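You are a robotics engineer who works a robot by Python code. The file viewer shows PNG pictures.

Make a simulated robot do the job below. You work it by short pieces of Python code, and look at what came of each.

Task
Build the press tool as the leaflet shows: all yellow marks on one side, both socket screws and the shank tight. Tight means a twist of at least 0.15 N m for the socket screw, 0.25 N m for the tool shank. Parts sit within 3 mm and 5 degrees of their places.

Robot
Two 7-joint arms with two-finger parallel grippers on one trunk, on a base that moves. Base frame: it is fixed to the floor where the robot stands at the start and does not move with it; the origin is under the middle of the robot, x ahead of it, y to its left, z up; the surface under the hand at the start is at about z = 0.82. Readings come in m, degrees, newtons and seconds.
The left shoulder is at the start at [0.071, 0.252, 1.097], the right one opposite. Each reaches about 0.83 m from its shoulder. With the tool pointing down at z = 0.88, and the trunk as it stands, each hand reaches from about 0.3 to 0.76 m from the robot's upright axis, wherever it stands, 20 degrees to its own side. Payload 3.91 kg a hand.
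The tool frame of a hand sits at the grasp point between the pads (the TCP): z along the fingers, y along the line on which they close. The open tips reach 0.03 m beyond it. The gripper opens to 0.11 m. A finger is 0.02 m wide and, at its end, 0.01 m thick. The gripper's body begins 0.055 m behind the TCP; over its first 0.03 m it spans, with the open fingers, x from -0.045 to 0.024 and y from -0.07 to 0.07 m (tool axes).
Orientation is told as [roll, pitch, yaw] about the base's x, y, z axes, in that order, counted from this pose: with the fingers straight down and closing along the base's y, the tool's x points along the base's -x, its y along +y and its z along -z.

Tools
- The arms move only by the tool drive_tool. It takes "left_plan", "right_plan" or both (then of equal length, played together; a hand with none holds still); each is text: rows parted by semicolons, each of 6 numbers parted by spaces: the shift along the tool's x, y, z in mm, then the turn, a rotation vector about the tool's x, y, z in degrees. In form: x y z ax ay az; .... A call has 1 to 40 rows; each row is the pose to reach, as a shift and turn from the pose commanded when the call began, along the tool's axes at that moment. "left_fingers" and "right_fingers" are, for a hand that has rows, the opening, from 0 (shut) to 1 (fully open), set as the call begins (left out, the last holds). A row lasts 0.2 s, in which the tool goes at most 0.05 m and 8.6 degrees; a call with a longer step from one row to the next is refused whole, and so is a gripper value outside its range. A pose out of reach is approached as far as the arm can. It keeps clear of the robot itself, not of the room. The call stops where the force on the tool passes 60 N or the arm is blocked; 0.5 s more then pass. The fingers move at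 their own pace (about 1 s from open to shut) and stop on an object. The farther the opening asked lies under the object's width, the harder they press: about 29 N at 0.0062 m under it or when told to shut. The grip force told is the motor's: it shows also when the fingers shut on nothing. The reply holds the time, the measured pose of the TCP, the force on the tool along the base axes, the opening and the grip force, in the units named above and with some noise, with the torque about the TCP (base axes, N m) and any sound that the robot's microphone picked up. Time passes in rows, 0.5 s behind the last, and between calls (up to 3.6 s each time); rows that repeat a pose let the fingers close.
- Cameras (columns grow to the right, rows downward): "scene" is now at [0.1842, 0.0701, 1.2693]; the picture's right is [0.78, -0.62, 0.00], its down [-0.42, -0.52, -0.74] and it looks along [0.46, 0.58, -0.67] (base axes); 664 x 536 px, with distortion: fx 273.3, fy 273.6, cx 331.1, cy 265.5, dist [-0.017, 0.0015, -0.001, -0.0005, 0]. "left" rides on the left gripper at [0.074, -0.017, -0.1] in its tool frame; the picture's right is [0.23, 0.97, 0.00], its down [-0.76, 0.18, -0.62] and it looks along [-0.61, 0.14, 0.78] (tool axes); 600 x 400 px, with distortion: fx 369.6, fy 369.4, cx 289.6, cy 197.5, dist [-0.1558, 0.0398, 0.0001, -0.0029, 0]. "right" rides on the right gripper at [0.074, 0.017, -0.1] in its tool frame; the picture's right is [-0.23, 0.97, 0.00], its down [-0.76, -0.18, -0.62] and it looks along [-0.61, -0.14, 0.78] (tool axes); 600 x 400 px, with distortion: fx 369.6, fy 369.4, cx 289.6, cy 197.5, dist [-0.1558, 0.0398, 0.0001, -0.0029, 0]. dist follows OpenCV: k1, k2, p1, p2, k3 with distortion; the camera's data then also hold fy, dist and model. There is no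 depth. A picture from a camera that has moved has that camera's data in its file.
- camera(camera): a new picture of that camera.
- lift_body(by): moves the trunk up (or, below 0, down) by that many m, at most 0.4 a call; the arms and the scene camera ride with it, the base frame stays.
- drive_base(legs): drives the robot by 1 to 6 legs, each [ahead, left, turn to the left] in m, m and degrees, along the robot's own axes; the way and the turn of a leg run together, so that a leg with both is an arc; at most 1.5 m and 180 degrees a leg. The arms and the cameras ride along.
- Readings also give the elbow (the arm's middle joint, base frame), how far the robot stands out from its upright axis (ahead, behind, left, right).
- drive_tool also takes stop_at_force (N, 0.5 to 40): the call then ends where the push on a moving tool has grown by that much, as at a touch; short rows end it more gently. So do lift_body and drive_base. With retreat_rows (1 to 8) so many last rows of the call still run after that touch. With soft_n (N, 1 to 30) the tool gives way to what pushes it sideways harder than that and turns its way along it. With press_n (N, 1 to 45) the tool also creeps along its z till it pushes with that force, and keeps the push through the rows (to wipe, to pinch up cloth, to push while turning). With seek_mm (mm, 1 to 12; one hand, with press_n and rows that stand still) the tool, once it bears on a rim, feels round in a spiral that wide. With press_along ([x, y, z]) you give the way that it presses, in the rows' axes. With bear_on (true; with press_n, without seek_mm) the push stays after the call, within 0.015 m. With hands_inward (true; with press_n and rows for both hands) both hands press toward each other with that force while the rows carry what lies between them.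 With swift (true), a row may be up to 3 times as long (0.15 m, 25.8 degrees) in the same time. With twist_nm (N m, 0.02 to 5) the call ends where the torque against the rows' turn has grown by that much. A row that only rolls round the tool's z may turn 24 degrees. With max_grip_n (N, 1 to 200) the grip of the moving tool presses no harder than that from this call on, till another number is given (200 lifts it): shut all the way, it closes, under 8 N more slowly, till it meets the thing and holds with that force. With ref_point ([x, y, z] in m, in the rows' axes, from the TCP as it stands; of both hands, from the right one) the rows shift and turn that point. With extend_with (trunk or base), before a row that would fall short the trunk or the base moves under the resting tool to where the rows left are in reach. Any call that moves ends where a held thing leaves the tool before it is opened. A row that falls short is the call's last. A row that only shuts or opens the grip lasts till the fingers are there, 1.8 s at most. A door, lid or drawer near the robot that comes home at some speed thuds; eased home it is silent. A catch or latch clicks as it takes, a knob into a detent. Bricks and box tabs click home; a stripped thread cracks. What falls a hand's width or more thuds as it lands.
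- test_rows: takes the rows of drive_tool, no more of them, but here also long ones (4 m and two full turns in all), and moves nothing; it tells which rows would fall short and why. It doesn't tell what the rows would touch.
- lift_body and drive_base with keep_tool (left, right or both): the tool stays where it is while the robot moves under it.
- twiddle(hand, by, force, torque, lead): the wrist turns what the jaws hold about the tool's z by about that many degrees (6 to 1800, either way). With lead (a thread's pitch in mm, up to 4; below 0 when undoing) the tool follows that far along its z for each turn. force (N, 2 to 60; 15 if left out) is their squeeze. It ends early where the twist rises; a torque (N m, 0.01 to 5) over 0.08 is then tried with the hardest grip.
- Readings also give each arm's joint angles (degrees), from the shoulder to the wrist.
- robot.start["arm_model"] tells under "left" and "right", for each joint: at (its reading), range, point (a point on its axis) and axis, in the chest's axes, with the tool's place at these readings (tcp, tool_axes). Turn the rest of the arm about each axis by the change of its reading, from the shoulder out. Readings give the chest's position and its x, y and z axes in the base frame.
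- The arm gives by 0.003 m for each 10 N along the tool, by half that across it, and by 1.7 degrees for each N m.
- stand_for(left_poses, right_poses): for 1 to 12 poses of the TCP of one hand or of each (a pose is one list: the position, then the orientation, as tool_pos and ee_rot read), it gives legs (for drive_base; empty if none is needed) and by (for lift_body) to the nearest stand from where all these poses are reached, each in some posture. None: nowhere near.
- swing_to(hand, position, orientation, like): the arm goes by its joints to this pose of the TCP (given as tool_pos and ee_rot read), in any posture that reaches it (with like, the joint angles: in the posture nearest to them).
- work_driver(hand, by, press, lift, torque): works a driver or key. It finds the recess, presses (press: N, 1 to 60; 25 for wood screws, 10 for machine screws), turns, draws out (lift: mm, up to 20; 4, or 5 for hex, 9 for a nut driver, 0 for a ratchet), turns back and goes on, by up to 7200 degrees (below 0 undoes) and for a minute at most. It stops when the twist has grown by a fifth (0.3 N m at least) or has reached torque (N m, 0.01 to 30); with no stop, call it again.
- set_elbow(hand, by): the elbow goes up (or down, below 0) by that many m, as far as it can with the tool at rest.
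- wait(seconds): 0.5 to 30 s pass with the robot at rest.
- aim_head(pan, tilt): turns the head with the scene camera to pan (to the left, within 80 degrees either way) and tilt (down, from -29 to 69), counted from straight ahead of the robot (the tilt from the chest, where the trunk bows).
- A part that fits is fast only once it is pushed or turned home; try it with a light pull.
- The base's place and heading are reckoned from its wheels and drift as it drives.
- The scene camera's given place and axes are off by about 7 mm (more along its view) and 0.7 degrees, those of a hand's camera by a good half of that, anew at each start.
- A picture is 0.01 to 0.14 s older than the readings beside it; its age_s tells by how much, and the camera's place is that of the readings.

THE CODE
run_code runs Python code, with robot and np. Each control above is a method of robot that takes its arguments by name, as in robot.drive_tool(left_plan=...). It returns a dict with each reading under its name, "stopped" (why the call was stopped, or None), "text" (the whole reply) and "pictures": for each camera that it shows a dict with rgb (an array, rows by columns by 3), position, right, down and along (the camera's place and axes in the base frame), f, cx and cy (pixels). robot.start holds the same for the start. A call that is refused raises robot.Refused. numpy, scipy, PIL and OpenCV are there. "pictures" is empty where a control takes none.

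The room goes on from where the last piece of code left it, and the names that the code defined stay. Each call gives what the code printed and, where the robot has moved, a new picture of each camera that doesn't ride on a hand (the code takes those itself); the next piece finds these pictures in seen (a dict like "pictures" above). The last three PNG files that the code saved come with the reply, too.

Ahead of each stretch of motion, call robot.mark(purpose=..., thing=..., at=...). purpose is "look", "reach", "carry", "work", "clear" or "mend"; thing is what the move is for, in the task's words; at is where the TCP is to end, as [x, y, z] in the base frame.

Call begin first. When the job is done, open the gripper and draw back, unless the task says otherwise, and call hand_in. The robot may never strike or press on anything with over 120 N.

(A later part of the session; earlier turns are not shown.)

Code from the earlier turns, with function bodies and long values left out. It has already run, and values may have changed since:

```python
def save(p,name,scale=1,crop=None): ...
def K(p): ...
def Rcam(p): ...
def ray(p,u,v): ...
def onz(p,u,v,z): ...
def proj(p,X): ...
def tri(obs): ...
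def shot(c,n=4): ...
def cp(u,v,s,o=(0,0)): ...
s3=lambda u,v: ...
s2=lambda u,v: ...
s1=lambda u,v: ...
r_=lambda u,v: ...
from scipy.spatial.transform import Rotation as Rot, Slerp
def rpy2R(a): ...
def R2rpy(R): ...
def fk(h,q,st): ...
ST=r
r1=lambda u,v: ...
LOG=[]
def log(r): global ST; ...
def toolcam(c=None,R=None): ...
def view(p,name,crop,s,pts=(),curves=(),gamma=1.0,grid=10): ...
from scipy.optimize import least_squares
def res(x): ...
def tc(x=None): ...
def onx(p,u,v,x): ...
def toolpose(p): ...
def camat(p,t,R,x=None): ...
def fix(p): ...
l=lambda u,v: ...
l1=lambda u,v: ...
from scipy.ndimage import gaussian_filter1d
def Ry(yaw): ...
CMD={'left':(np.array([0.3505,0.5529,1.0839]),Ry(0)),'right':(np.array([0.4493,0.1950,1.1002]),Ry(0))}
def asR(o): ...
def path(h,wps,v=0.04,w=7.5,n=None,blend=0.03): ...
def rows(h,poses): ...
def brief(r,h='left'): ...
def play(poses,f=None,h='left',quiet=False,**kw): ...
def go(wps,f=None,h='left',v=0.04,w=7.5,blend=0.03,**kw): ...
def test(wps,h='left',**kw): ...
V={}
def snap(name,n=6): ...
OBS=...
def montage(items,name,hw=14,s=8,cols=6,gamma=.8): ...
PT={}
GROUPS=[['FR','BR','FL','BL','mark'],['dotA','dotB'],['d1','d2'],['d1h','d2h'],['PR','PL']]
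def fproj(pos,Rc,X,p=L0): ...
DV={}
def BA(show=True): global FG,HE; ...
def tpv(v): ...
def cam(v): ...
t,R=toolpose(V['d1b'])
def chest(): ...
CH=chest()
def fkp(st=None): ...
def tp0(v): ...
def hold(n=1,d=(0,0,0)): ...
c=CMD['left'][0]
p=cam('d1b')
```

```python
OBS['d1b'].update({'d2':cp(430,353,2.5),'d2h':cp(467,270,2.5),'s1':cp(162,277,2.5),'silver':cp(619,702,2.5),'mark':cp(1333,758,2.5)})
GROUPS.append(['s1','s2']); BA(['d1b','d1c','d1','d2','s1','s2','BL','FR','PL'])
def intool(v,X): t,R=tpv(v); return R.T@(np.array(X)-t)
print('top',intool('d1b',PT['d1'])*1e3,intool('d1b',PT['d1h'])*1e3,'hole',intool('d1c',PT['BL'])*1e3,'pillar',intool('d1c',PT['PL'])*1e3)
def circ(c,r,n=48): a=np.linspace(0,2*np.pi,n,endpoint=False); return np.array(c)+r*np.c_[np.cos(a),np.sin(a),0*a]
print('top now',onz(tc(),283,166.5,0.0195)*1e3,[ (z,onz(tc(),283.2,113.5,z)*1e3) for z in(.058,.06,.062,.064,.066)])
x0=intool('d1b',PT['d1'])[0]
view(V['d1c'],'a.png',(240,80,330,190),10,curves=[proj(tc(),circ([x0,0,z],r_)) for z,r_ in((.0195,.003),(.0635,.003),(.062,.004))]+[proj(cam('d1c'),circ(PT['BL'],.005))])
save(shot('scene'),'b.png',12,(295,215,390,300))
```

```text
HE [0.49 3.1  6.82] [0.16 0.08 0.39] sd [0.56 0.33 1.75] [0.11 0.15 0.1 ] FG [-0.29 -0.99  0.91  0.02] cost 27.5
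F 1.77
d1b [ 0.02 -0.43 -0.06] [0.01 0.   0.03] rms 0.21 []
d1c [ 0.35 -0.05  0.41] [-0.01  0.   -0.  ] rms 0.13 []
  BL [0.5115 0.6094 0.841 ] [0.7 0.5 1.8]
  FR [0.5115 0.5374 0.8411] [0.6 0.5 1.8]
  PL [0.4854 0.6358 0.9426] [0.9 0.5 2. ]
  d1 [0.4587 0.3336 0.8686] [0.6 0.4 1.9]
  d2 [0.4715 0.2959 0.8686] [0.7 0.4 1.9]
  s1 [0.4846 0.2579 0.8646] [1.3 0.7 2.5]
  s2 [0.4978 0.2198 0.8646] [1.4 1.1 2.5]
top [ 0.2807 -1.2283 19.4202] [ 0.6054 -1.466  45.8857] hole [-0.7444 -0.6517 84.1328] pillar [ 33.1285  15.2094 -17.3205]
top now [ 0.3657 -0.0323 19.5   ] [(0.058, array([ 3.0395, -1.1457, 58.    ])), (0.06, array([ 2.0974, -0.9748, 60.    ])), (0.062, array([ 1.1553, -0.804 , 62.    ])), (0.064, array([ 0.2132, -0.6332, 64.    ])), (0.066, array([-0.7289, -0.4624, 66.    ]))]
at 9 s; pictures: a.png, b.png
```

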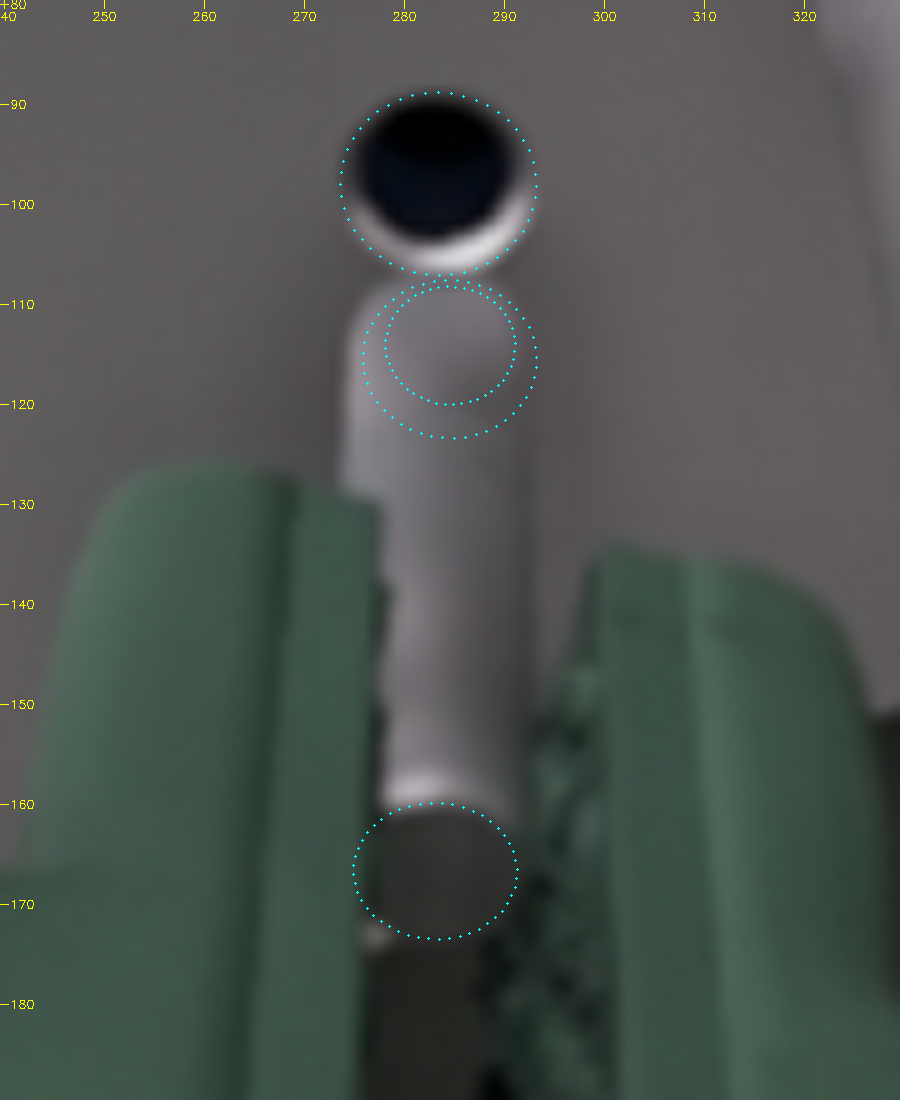

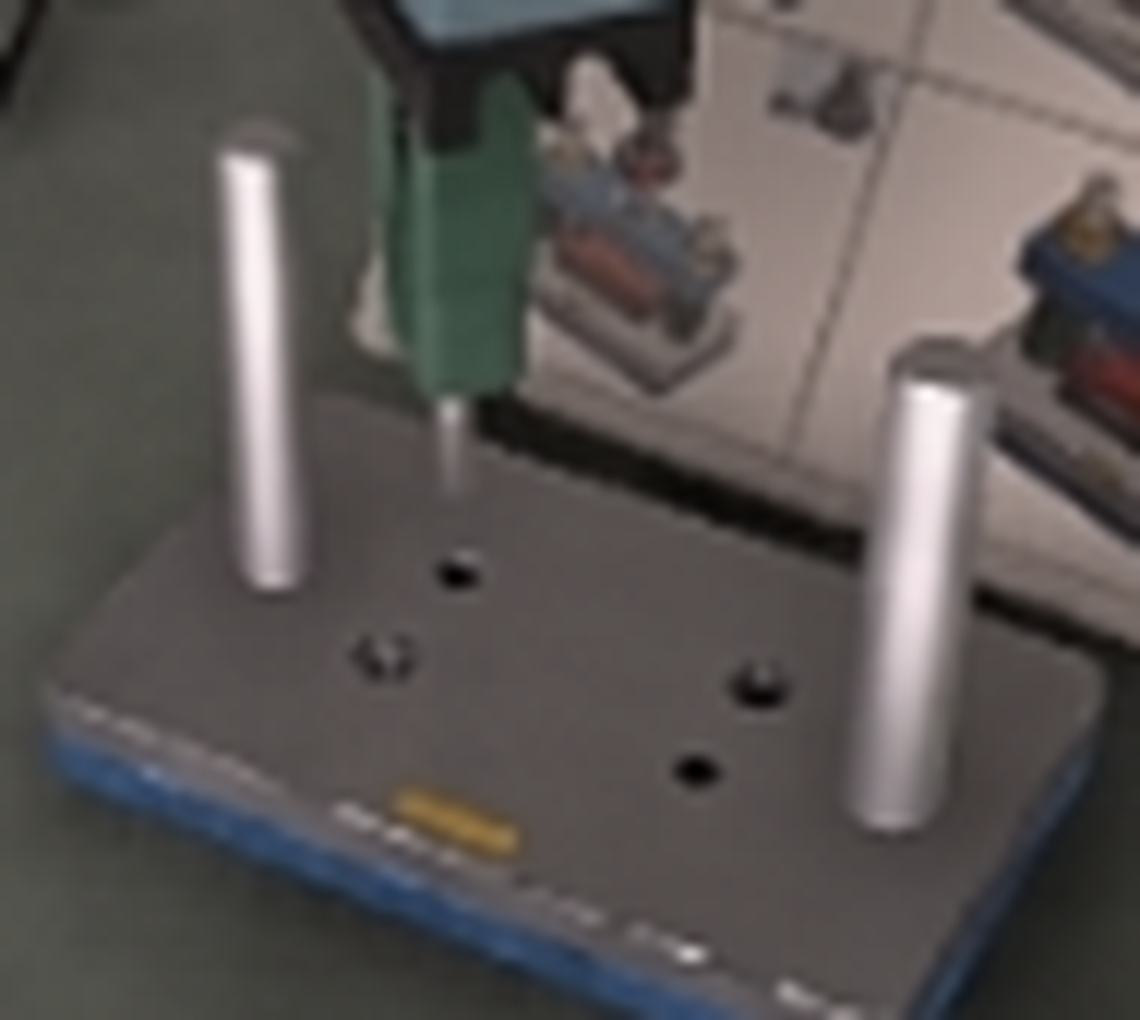

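```python
def rel(d,rv=(0,0,0)):
    p,R=CMD['left']; return (p+R@np.array(d)/1000,R@Rot.from_rotvec(rv,degrees=True).as_matrix())
def edgefit(p,cfun,c,r_,sign=0,rng=3.0,it=4,free_r=True,arc=None,chan=None,n=72,show=False):
    """fit a horizontal circle (centre c, radius r_) in the frame of camera cfun to image edges"""
    from scipy.ndimage import map_coordinates
    im=p['rgb'].astype(float); c=np.array(c,float); a=np.linspace(0,2*np.pi,n,endpoint=False)
    for k in range(it):
        q=proj(cfun,circ(c,r_,n)); m=proj(cfun,c)[0]; t=np.roll(q,-1,0)-np.roll(q,1,0); nn=np.c_[t[:,1],-t[:,0]]; nn/=np.linalg.norm(nn,axis=1)[:,None]; nn*=np.sign(((q-m)*nn).sum(1))[:,None]
        ss=np.arange(-rng,rng+.01,.1); X=q[:,None]+ss[None,:,None]*nn[:,None]
        pr=np.stack([map_coordinates(im[...,ch],[X[...,1],X[...,0]],order=3,mode='nearest') for ch in range(3)],-1); g=np.gradient(gaussian_filter1d(pr,4,axis=1),axis=1)
        g=np.linalg.norm(g,axis=2) if sign==0 else sign*g.sum(2)
        j=g.argmax(1); E=X[np.arange(n),j]; ok=(j>0)&(j<len(ss)-1)
        if arc is not None:
            ang=np.degrees(np.arctan2(*(q-m)[:,::-1].T)); ok&=((ang-arc[0])%360)<=((arc[1]-arc[0])%360)
        f=lambda x:((proj(cfun,circ(c+[x[0],x[1],0],r_+(x[2] if free_r else 0),n))-E)*nn).sum(1)[ok]
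        s=least_squares(f,np.zeros(3),loss='cauchy',f_scale=.3,x_scale=1e-3); c=c+[s.x[0],s.x[1],0]; r_+=s.x[2] if free_r else 0; rng=max(1.5,rng*.7)
    return c,r_,float(np.median(np.abs(s.fun)))
r=go([rel([-1.2,0,17.5])],v=.015)
p=snap('d1d'); p=cam('d1d')
view(p,'a.png',(100,30,360,210),5.5,curves=[proj(p,circ(PT[k],r_)) for k,r_ in(('FR',.005),('BR',.006),('FL',.006),('BL',.005))])
for k in('FL','BR'):
    for v in ('d1c','d1d'):
        c,rr,e=edgefit(V[v],cam(v),PT[k],.0058,sign=1,rng=4); print(k,v,c,rr,e,proj(cam(v),c))
```

```text
t 10.5 stop: None | pos [0.5138, 0.6099, 0.9089] rot [0.0, 0.0, -19.8] F [1.2, 0.3, -0.6] T [-0.02, 0.01, 0.0] w 0.0065 gf 29.2 q [-31.3, 111.3, 52.8, 96.4, 99.1, -79.2, 3.6]
    {"left joints allow a turn about the tool's z of": [170.0, -170.0]}
d1d cam->tool [0.5143 0.6102 0.9091] [ -0.06   0.09 -19.89] fk [0.5132 0.6102 0.9078] [  0.01   0.13 -19.88] cmd [0.5134 0.6084 0.9095] [  0.   0. -20.] chest [0.0729, 0.1499, 1.1081]
FL d1c [0.4845 0.5985 0.8411] 0.005792011568436165 0.08505069865045617 [[253.0231  48.4962]]
FL d1d [0.4832 0.5991 0.8411] 0.005801635495157388 0.027251859499556476 [[251.7827  54.2287]]
BR d1c [0.5357 0.5459 0.841 ] 0.00575985667437186 0.012597736364297594 [[178.3141 151.9538]]
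BR d1d [0.534  0.5467 0.841 ] 0.005780420185118193 0.007130558812786254 [[171.0368 165.2554]]
at 10 s; pictures: scene, a.png
```

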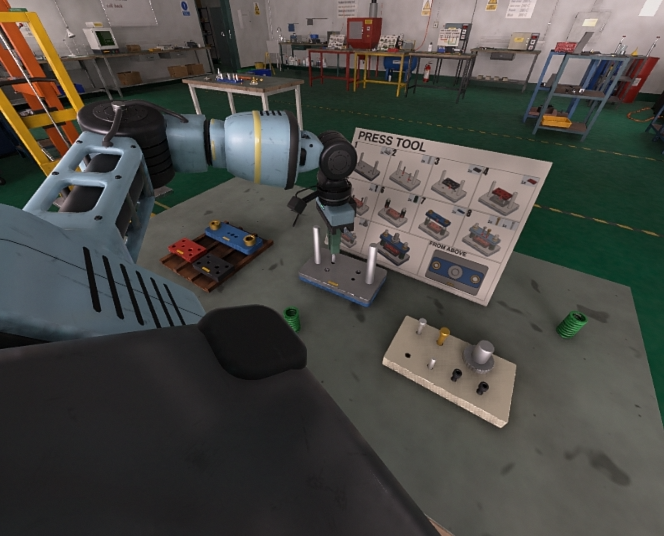

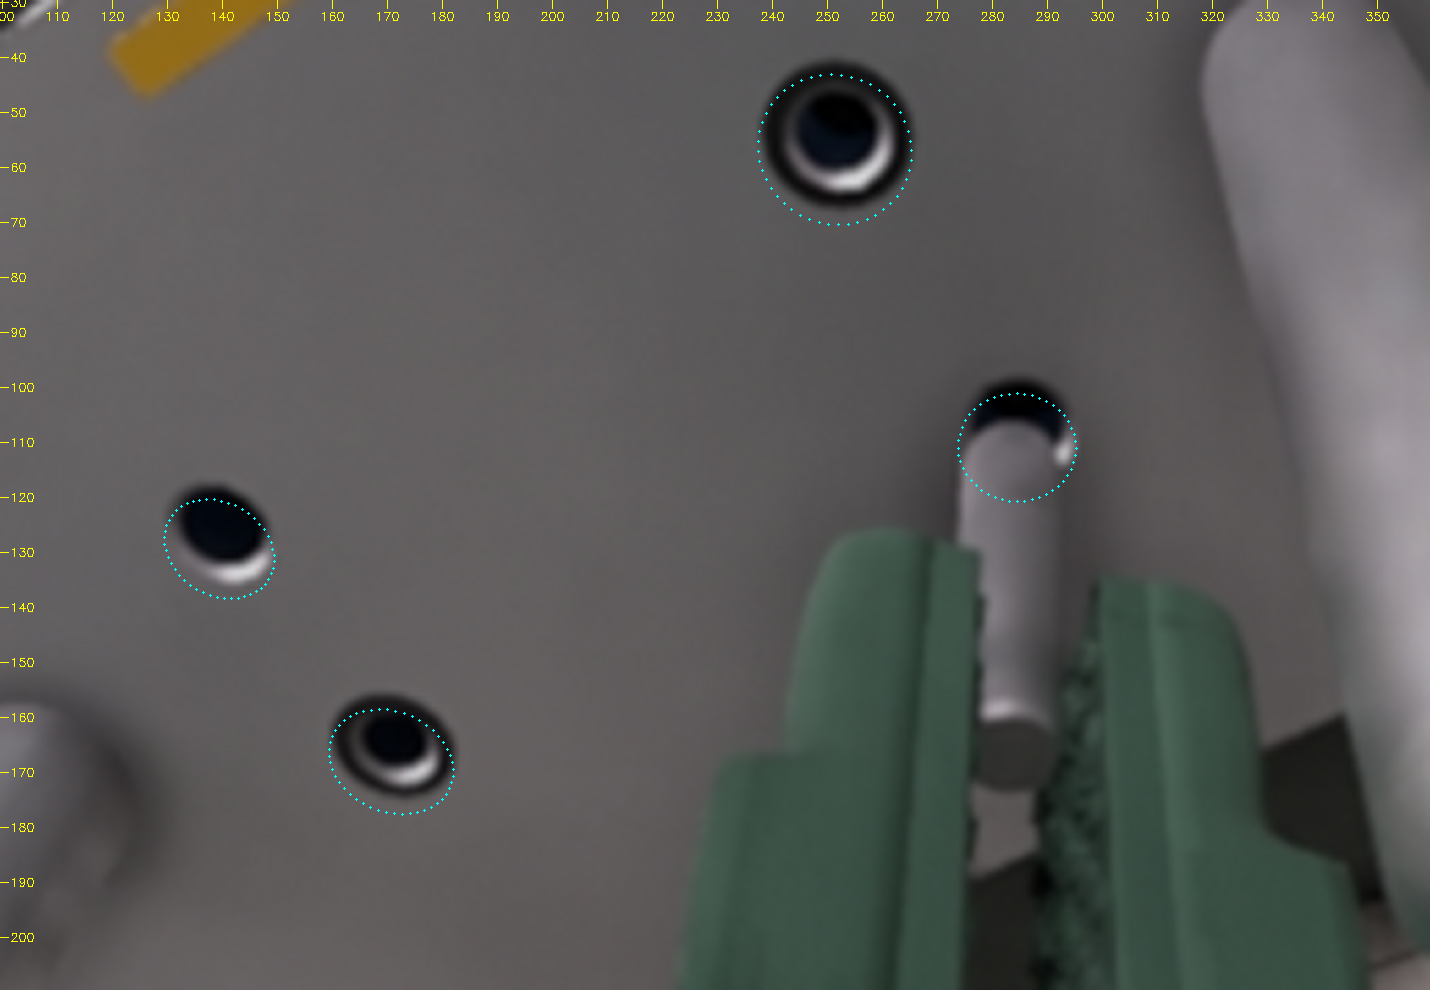

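```python
def addring(v,k,r_,sign=1,rng=4,**kw):
    c,rr,e=edgefit(V[v],cam(v),PT[k],r_,sign=sign,rng=rng,**kw); OBS.setdefault(v,{})[k]=tuple(proj(cam(v),c)[0]); print(v,k,np.round(OBS[v][k],2),'r',round(rr*1e3,2),'e',round(e,2))
def addmark(v,k='mark',hw=40):
    p=cam(v); u,w=proj(p,PT[k])[0].round().astype(int); im=p['rgb'].astype(float); y=(im[...,0]+im[...,1])/2-im[...,2]
    m=np.zeros(y.shape,bool); m[max(0,w-hw):w+hw,max(0,u-hw):u+hw]=True; ys,xs=np.nonzero(m&(y>0.5*y[m].max()))
    X=np.array([onz(p,a,b,PT[k][2]) for a,b in zip(xs,ys)]).mean(0); OBS.setdefault(v,{})[k]=tuple(proj(p,X)[0]); print(v,k,np.round(OBS[v][k],2))
for v in('d1c','d1d'):
    addring(v,'FL',.0058); addring(v,'BR',.0058); addmark(v)
OBS['d1d']['FR']=(139.2,126.6)
addring('d1c','PL',.005,sign=0); addring('d1d','PL',.005,sign=0,rng=8)
BA(['d1c','d1d','BL','FR','PL'])
print('hole',intool('d1d',PT['BL'])*1e3,'pillar',intool('d1d',PT['PL'])*1e3)
p=cam('d1d'); view(p,'a.png',(240,80,440,270),6,curves=[proj(tc(),circ([0.0005,-.0006,z],r_)) for z,r_ in((.0635,.003),)]+[proj(p,circ(PT['BL'],.005)),proj(p,circ(PT['PL'],.005))])
```

```text
d1c FL [253.02  48.5 ] r 5.79 e 0.09
d1c BR [178.31 151.95] r 5.76 e 0.01
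d1c mark [154.56  24.8 ]
d1d FL [251.78  54.23] r 5.8 e 0.03
d1d BR [171.04 165.26] r 5.78 e 0.01
d1d mark [143.21  28.08]
d1c PL [369.67 153.81] r 6.38 e 0.13
d1d PL [391.12 199.3 ] r 6.01 e 1.1
HE [0.52 3.02 7.02] [0.15 0.02 0.34] sd [0.54 0.31 1.75] [0.1  0.14 0.09] FG [-0.29 -0.98  0.89 -0.02] cost 47.7
F 1.76
d1c [ 0.28 -0.09  0.36] [ 0.08  0.11 -0.06] rms 0.25 []
d1d [ 0.38 -0.08 -0.07] [-0.2  -0.34  0.1 ] rms 0.32 []
  BL [0.5113 0.6095 0.8411] [0.6 0.4 1.8]
  FR [0.5112 0.5376 0.8411] [0.5 0.4 1.8]
  PL [0.4845 0.6353 0.9443] [1.  0.5 2. ]
hole [ 1.9642 -0.1537 65.1822] pillar [ 35.664   14.8228 -38.1796]
at 10 s; pictures: a.png
```

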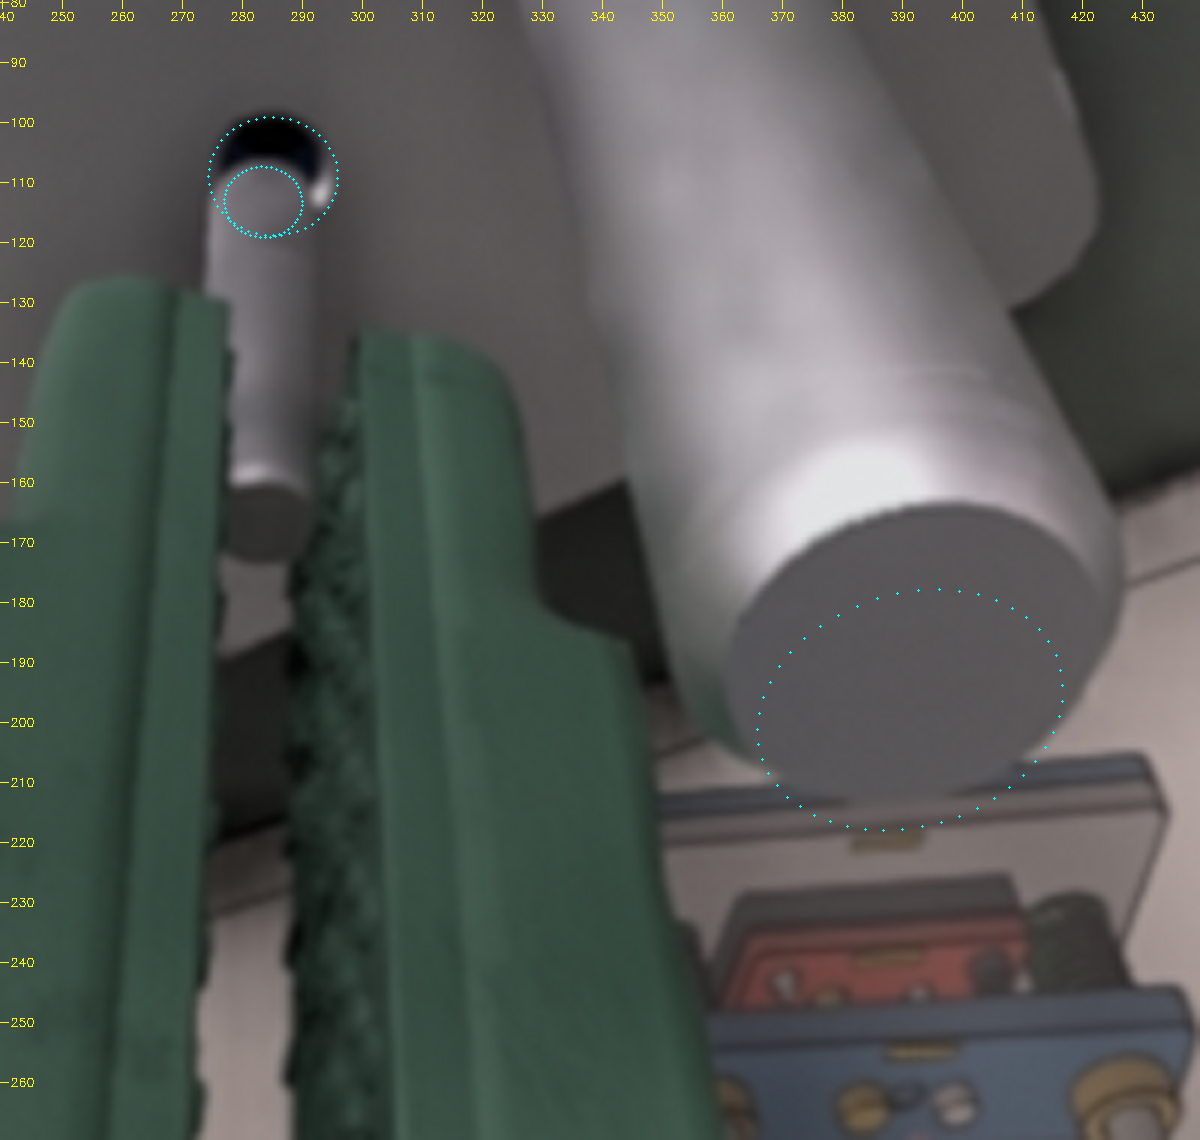

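```python
def addring(v,k,r_,sign=1,rng=4,at=None,**kw):
    c0=PT[k] if at is None else onz(cam(v),*at,PT[k][2])
    c,rr,e=edgefit(V[v],cam(v),c0,r_,sign=sign,rng=rng,**kw); OBS.setdefault(v,{})[k]=tuple(proj(cam(v),c)[0]); print(v,k,np.round(OBS[v][k],2),'r',round(rr*1e3,2),'e',round(e,2))
DV.pop('d1d'); PT['PL'][2]=.9425
addring('d1d','PL',.0064,sign=0,at=(392.5,189))
BA(['d1c','d1d','BL','FR','PL'])
print('hole',intool('d1d',PT['BL'])*1e3,'pillar',intool('d1d',PT['PL'])*1e3)
print('hole',intool('d1c',PT['BL'])*1e3,'pillar',intool('d1c',PT['PL'])*1e3)
print('top now',onz(tc(),283,166.5,0.0195)*1e3,[ (z,onz(tc(),283.2,112.8,z)*1e3) for z in(.062,.064,.066)])
```

```text
d1d PL [391.86 189.92] r 6.3 e 0.17
HE [0.3  3.07 6.65] [0.18 0.17 0.33] sd [0.54 0.31 1.76] [0.1  0.14 0.1 ] FG [-0.29 -1.06  0.92  0.01] cost 29.8
F 1.7
d1c [-0.03  0.11  0.15] [-0.    0.01 -0.02] rms 0.1 []
d1d [ 0.63 -0.16  0.43] [-0.02 -0.02  0.03] rms 0.16 []
  BL [0.5111 0.6095 0.8407] [0.6 0.4 1.8]
  FR [0.511  0.5375 0.8408] [0.5 0.4 1.8]
  PL [0.4853 0.6359 0.9423] [0.9 0.5 2. ]
hole [ 2.0638 -0.2532 66.0956] pillar [ 35.6266  15.6632 -35.4039]
hole [-0.7457 -0.6724 84.2024] pillar [ 32.7532  15.2217 -17.3217]
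top now [ 0.3108 -0.0188 19.5   ] [(0.062, array([ 1.5142, -0.8831, 62.    ])), (0.064, array([ 0.5802, -0.7131, 64.    ])), (0.066, array([-0.3538, -0.5431, 66.    ]))]
at 10 s; pictures: none, as the robot has not moved
```

```python
r=play([rel([1.3,.4,1.0])]+[rel([1.3,.4,z]) for z in (3,5,8,11,14,16,18,20,22,23.5)],stop_at_force=8)
print(r['text'][-300:])
p=snap('d1e'); p=cam('d1e')
view(p,'a.png',(100,30,460,290),4,curves=[proj(p,circ(PT[k],r_)) for k,r_ in(('FR',.005),('BR',.006),('FL',.006),('BL',.005))])
```

```text
t 12.9 stop: stopped in row 10 (left hand): the force on the tool changed by as much as was asked; the commanded pose now lies on the row's line, as far along as the tool got | pos [0.5135, 0.61, 0.8946] rot [0.1, -0.1, -19.8] F [0.3, 0.5, 1.4] T [0.0, -0.01, -0.03] w 0.0067 gf 29.5 q [-32.5, 111.4, 51.8, 96.6, 98.4, -77.0, 3.8]
    {"left joints allow a turn about the tool's z of": [170.0, -170.0], 'stopped in row 10 (left hand)': "the force on the tool changed by as much as was asked; the commanded pose now lies on the row's line, as far along as the tool got"}
sition: [0.0728, 0.1499, 1.1081]
chest axes: [[0.8676, 0.0, -0.4973], [0.0, 1.0, 0.0], [0.4973, 0.0, 0.8676]]
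head pan, tilt: [51.4, 42.1]
stopped in row 10 (left hand): the force on the tool changed by as much as was asked; the commanded pose now lies on the row's line, as far along as the tool got
d1e cam->tool [0.5136 0.609  0.8937] [  0.03  -0.02 -19.87] fk [0.5125 0.6101 0.8932] [  0.13   0.05 -19.94] cmd [0.5135 0.61   0.8946] [  0.1  -0.1 -19.8] chest [0.0728, 0.1499, 1.1081]
at 13 s; pictures: scene, a.png
```

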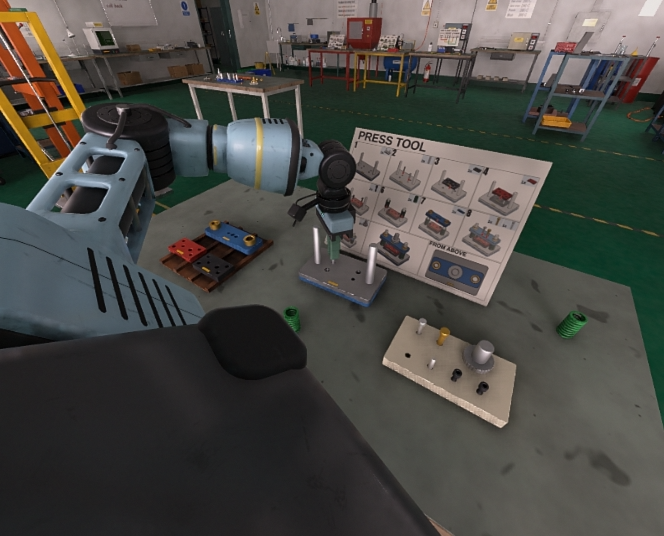

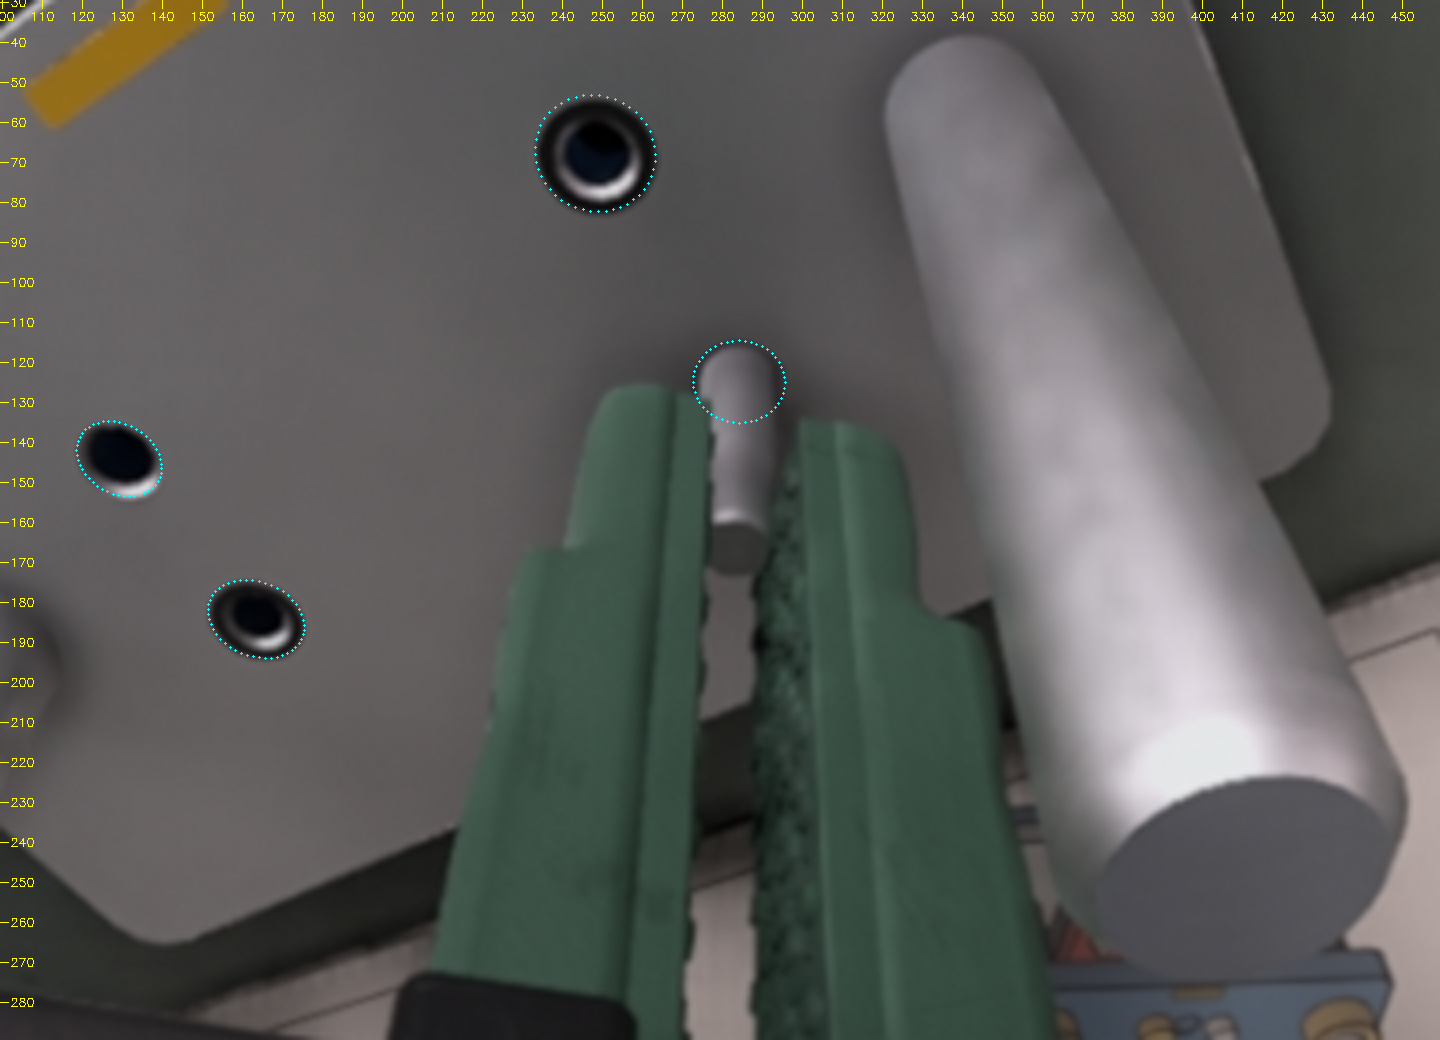

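```python
def brief(r,h='left'):
    print('t',r['clock'],'stop:',r['stopped'],'| pos',r[h+'_tool_pos'],'fk',fkp(r)[0] if h=='left' else '','rot',r[h+'_ee_rot'],'F',r[h+'_force'],'T',r[h+'_torque'],'w',r[h+'_grip_width'],'gf',r[h+'_finger_force'],'q',r[h+'_joint angles'])
    ex={k:v for k,v in r.items() if k not in robot.start and k!='pictures' and not k.startswith('stopped in')}
    if ex: print('   ',ex)
robot.mark(purpose='work',thing='dowel pin',at=[0.5125,0.610,0.893])
r=play(hold(5),press_n=20)
p=snap('d1f'); p=cam('d1f')
for v in('d1e','d1f'):
    addring(v,'FL',.0058); addring(v,'BR',.0058); addmark(v); addring(v,'PL',.0064,sign=0,at=(411.5,250))
view(p,'a.png',(100,30,460,290),4,curves=[proj(p,circ(PT[k],r_)) for k,r_ in(('FR',.005),('BR',.006),('FL',.006),('BL',.005))])
```

```text
t 14.3 stop: None | pos [0.5142, 0.6096, 0.8894] fk [0.5127 0.609  0.8852] rot [0.5, -0.3, -19.9] F [0.4, 2.2, 14.6] T [0.13, -0.04, 0.02] w 0.0068 gf 29.0 q [-33.1, 111.5, 51.4, 96.7, 97.9, -75.8, 4.1]
    {'left_mean force': [-0.4, 2.34, 12.45], 'right_mean force': [0.1, -0.21, -0.13], "left joints allow a turn about the tool's z of": [170.0, -170.0]}
d1f cam->tool [0.513  0.609  0.8881] [  0.42  -0.17 -19.91] fk [0.5132 0.6094 0.8888] [  0.38  -0.22 -19.88] cmd [0.5142 0.6096 0.8894] [  0.5  -0.3 -19.9] chest [0.0728, 0.1493, 1.1098]
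d1e FL [248.76  69.01] r 5.86 e 0.09
d1e BR [163.7  184.91] r 5.79 e 0.02
d1e mark [130.94  41.09]
d1e PL [410.51 250.92] r 6.45 e 0.21
d1f FL [248.08  71.7 ] r 5.8 e 0.1
d1f BR [160.94 190.06] r 5.75 e 0.02
d1f mark [125.85  43.18]
d1f PL [410.73 248.85] r 6.64 e 0.63
at 14 s; pictures: scene, a.png
```

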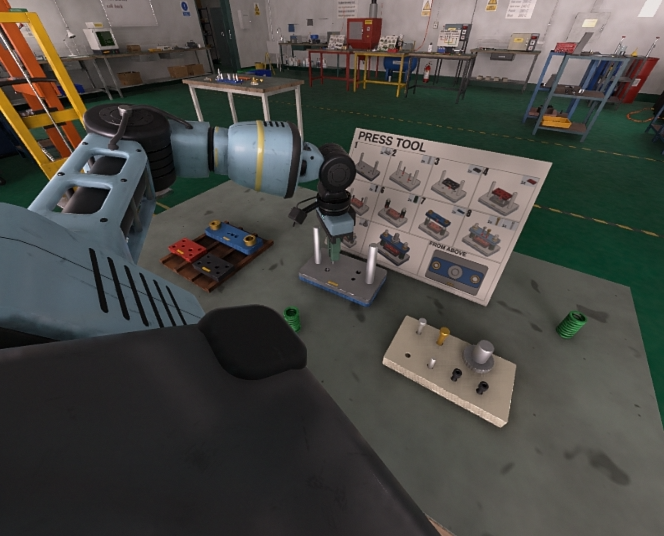

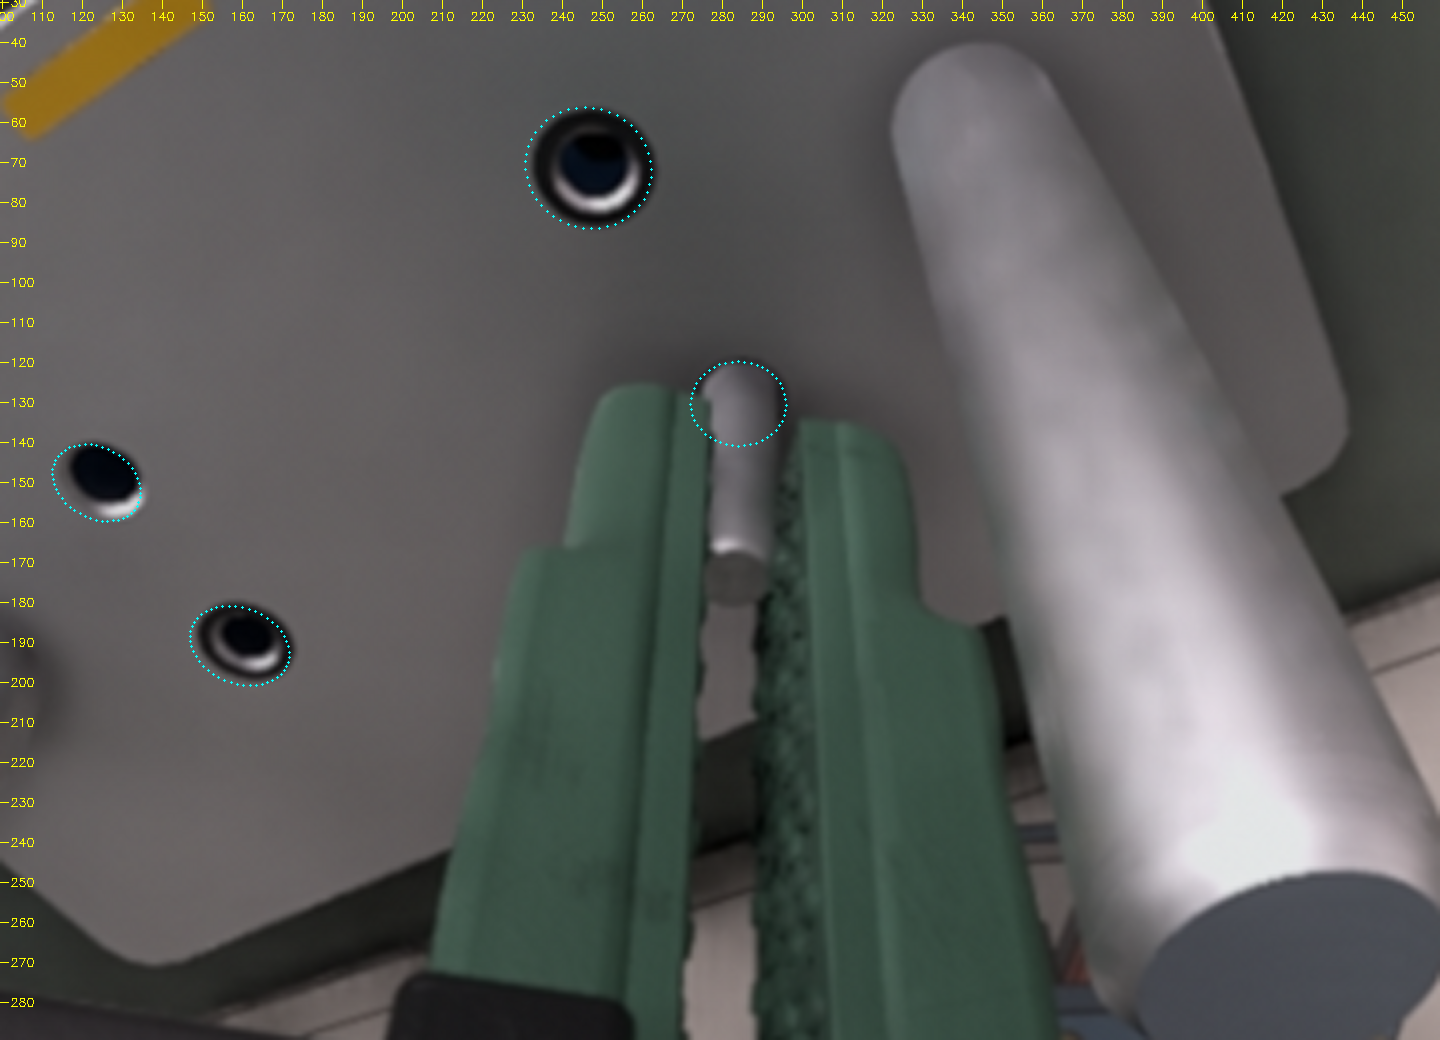

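```python
def fkp(st=None):
    st=st or ST; return fk('left',st['left_joint angles'],st)[:2]
OBS.pop('d1f'); BA(['L1','d1a','d1b','d1c','d1d','d1e','BL','FR','PL','d2'])
def play(poses,f=None,h='left',quiet=False,**kw):
    a={h+'_plan':rows(h,poses)}
    if f is not None: a[h+'_fingers']=f
    old=CMD[h]; r=log(robot.drive_tool(**a,**kw))
    if r['stopped'] or 'press_n' in kw or 'soft_n' in kw:
        t,R=fkp(r); y=R2rpy(poses[-1][1]); 
        if np.abs(poses[-1][1]-old[1]).max()>1e-3: y[2]=R2rpy(R)[2]
        CMD[h]=(t,rpy2R(y)); LOG[-1]['cmd']=None
    else: CMD[h]=poses[-1]; LOG[-1]['cmd']=poses[-1]
    if not quiet: brief(r,h)
    return r
CMD['left']=(np.array([0.5124,0.6088,0.889]),Ry(-20))
robot.mark(purpose='clear',thing='dowel pin',at=[0.5124,0.6088,0.93])
r=play(hold(1),f=0.17)
d=PT['d2']
robot.mark(purpose='reach',thing='second dowel pin',at=[d[0],d[1],0.886])
r=go([([0.5124,0.6088,0.935],-20),([0.47,0.53,0.935],-15),([d[0],d[1],0.935],0),([d[0],d[1],0.906],0)],blend=.018)
p=snap('d2a'); p=cam('d2a')
view(p,'a.png',(0,0,600,340),2.5,grid=50,pts=proj(p,[PT[k] for k in('d2','d2h','d1h','s1','s2','silver','gold')]))
```

```text
HE [0.24 2.86 6.91] [0.04 0.11 0.41] sd [0.54 0.3  1.75] [0.1  0.13 0.09] FG [-0.32 -1.05  0.86 -0.06] cost 29.5
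F 1.89
L1 [-0.34  0.43  0.36] [ 0.01 -0.    0.05] rms 0.15 []
d1a [-0.17  0.26 -0.04] [-0.   -0.   -0.06] rms 0.23 []
d1b [ 0.23 -0.2   0.12] [ 0.03 -0.    0.02] rms 0.21 []
d1c [-0.06 -0.03  0.13] [ 0.01  0.03 -0.03] rms 0.11 []
d1d [ 0.58 -0.27  0.32] [-0.   -0.01  0.02] rms 0.13 []
d1e [-0.19 -0.18 -0.54] [-0.01 -0.02  0.02] rms 0.09 []
  BL [0.5121 0.6104 0.8413] [0.6 0.4 1.8]
  FR [0.5118 0.5381 0.8413] [0.5 0.4 1.8]
  PL [0.4859 0.6366 0.9432] [0.8 0.4 1.9]
  d2 [0.4721 0.2962 0.8676] [0.6 0.4 1.9]
t 15.7 stop: None | pos [0.5142, 0.6101, 0.8894] fk [0.5134 0.6091 0.8882] rot [0.5, -0.3, -19.9] F [0.5, -0.2, -0.4] T [-0.03, 0.01, 0.0] w 0.0186 gf 0.0 q [-32.8, 111.4, 51.2, 96.9, 97.8, -75.8, 4.2]
    {'left_mean force': [0.35, 0.25, 0.21], 'right_mean force': [0.2, 0.4, -0.1], "left joints allow a turn about the tool's z of": [170.0, -170.0]}
t 18.5 stop: None | pos [0.4709, 0.2972, 0.8995] fk [0.4718 0.2972 0.8987] rot [-0.1, 0.3, -0.1] F [-0.3, -0.6, -0.1] T [0.02, -0.01, 0.02] w 0.0186 gf 0.0 q [-42.0, 144.2, 66.3, 114.8, 98.8, -72.4, 74.5]
    {"left joints allow a turn about the tool's z of": [240.0, -90.0]}
d2a cam->tool [0.4716 0.2978 0.8989] [-0.15  0.29 -0.1 ] fk [0.4718 0.2972 0.8987] [-0.17  0.32 -0.01] cmd [0.4721 0.2962 0.906 ] [0. 0. 0.] chest [0.0735, 0.1492, 1.1092]
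at 19 s; pictures: scene, a.png
```

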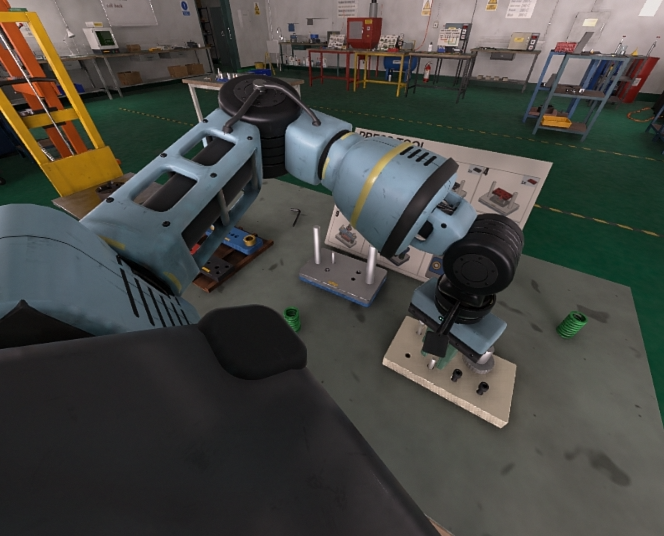

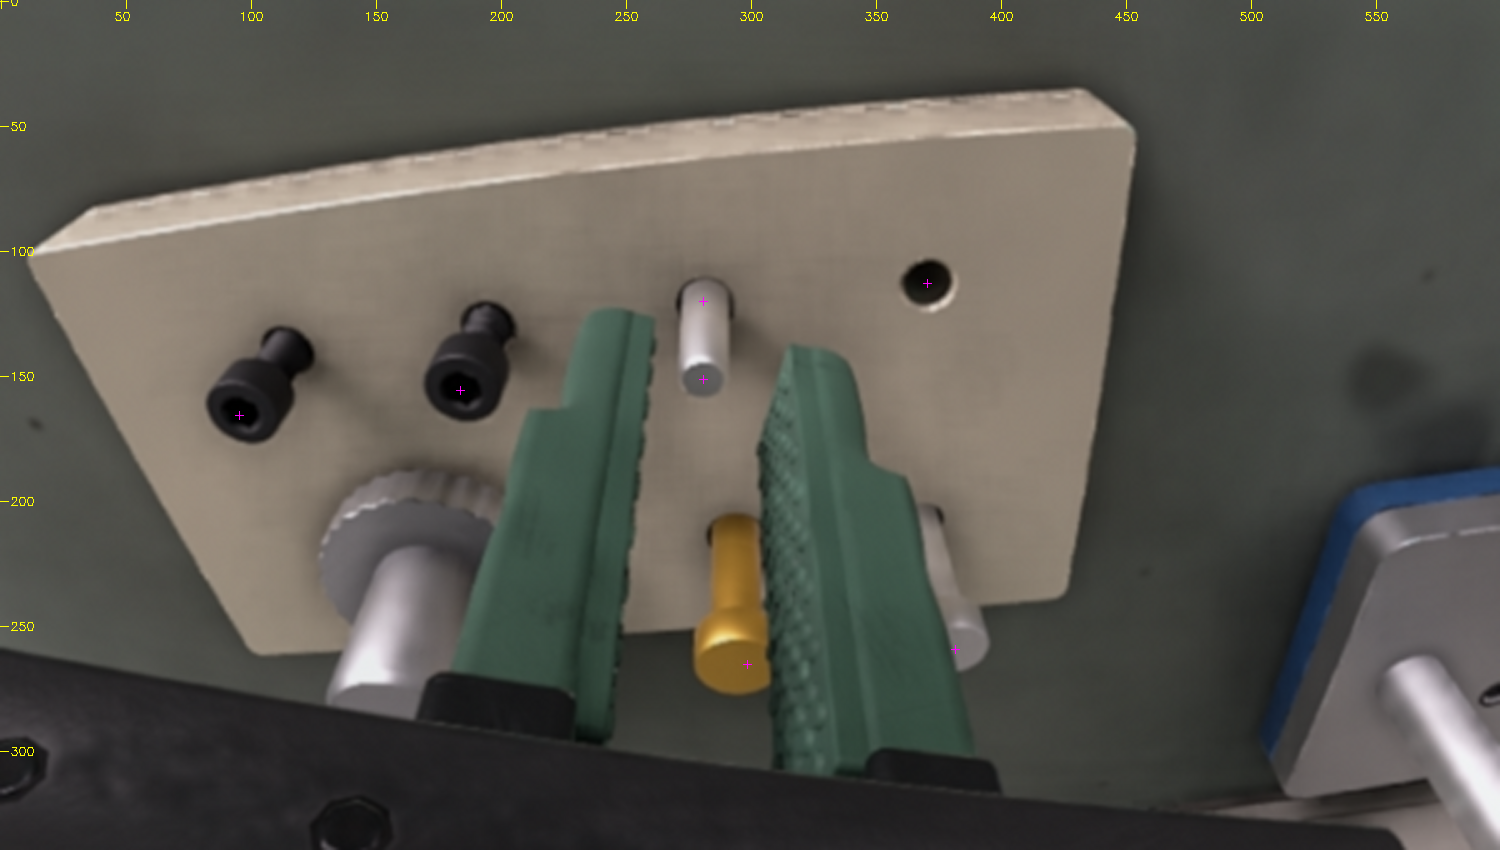

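```python
CMD['left']=(np.array([0.4721,0.2965,0.8990]),Ry(0))
OBS['d2a']={'s1':cp(460,391,2.5),'s2':cp(240,414,2.5),'d2h':cp(705,302,2.5),'gold':cp(734,667,2.5)}
addring('d2a','d2',.003,sign=0,rng=2); addring('d2a','d1h',.0048,sign=0,rng=2,arc=(170,350)); OBS['d2a']['d1h']=cp(929,285,2.5)
BA(['d2a','d2','s1','s2','gold'])
e=intool('d2a',PT['d2'])*1e3; print(e)
r=go([rel([e[0],e[1],e[2]-19])],v=.012)
r=play(hold(1),f=0)
p=snap('d2b')
h=PT['FR']
robot.mark(purpose='carry',thing='second dowel pin',at=[h[0],h[1],0.893])
c=CMD['left'][0]
r=go([([c[0],c[1],0.938],0),([0.478,0.48,0.938],-20),([0.485,0.53,0.93],-25),([h[0],h[1],0.922],-25),([h[0],h[1],0.912],-25)],blend=.018)
p=snap('d2c'); p=cam('d2c')
view(p,'a.png',(0,0,600,340),2.5,grid=50,pts=proj(p,[PT[k] for k in('FR','BR','FL','BL','mark')]))
```

```text
d2a d2 [280.78 151.64] r 3.17 e 0.1
d2a d1h [370.27 113.1 ] r 4.56 e 0.11
HE [0.39 3.03 7.19] [ 0.11 -0.    0.41] sd [0.53 0.29 1.74] [0.1  0.13 0.08] FG [-0.31 -0.99  0.84 -0.1 ] cost 35.9
F 1.89
d2a [-0.04  0.01 -0.22] [-0.04  0.    0.03] rms 0.18 []
  d2 [0.4718 0.2962 0.8682] [0.6 0.3 1.8]
  gold [0.5248 0.3136 0.8781] [0.8 0.4 1.9]
  s1 [0.4854 0.2579 0.8635] [1.2 0.5 2.3]
  s2 [0.4985 0.2197 0.8635] [1.3 0.9 2.3]
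[-0.2417 -0.9186 30.3197]
t 19.2 stop: None | pos [0.4728, 0.2963, 0.8891] fk [0.4728 0.2955 0.8877] rot [-0.1, 0.2, -0.1] F [-0.6, -0.4, 0.0] T [0.01, 0.0, 0.04] w 0.0186 gf 0.0 q [-42.9, 144.8, 65.4, 114.5, 97.6, -71.2, 74.8]
    {"left joints allow a turn about the tool's z of": [240.0, -90.0]}
t 19.8 stop: None | pos [0.4727, 0.2963, 0.8892] fk [0.4727 0.2956 0.8878] rot [-0.1, 0.2, -0.1] F [-1.0, 0.1, 0.0] T [0.03, 0.02, 0.01] w 0.0066 gf 29.2 q [-42.9, 144.8, 65.4, 114.5, 97.6, -71.2, 74.8]
    {'left_mean force': [0.06, 0.05, -0.09], 'right_mean force': [0.27, 0.09, 0.14], "left joints allow a turn about the tool's z of": [240.0, -90.0]}
d2b cam->tool [0.4724 0.2972 0.8879] [-0.12  0.2  -0.04] fk [0.4727 0.2956 0.8878] [-0.16  0.24 -0.14] cmd [0.4723 0.2956 0.8877] [0. 0. 0.] chest [0.0736, 0.1491, 1.1091]
t 22.3 stop: None | pos [0.5121, 0.5381, 0.9109] fk [0.5124 0.5384 0.9113] rot [0.0, -0.1, -25.1] F [-0.6, -0.5, -0.1] T [0.0, 0.0, 0.01] w 0.0066 gf 28.6 q [-38.6, 114.8, 63.0, 103.7, 96.9, -80.8, 10.7]
    {"left joints allow a turn about the tool's z of": [180.0, -160.0]}
d2c cam->tool [0.5119 0.5385 0.9103] [  0.01   0.02 -25.07] fk [0.5124 0.5384 0.9113] [  0.06  -0.12 -25.13] cmd [0.512  0.5379 0.912 ] [  0.   0. -25.] chest [0.0735, 0.1491, 1.1087]
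at 22 s; pictures: scene, a.png
```

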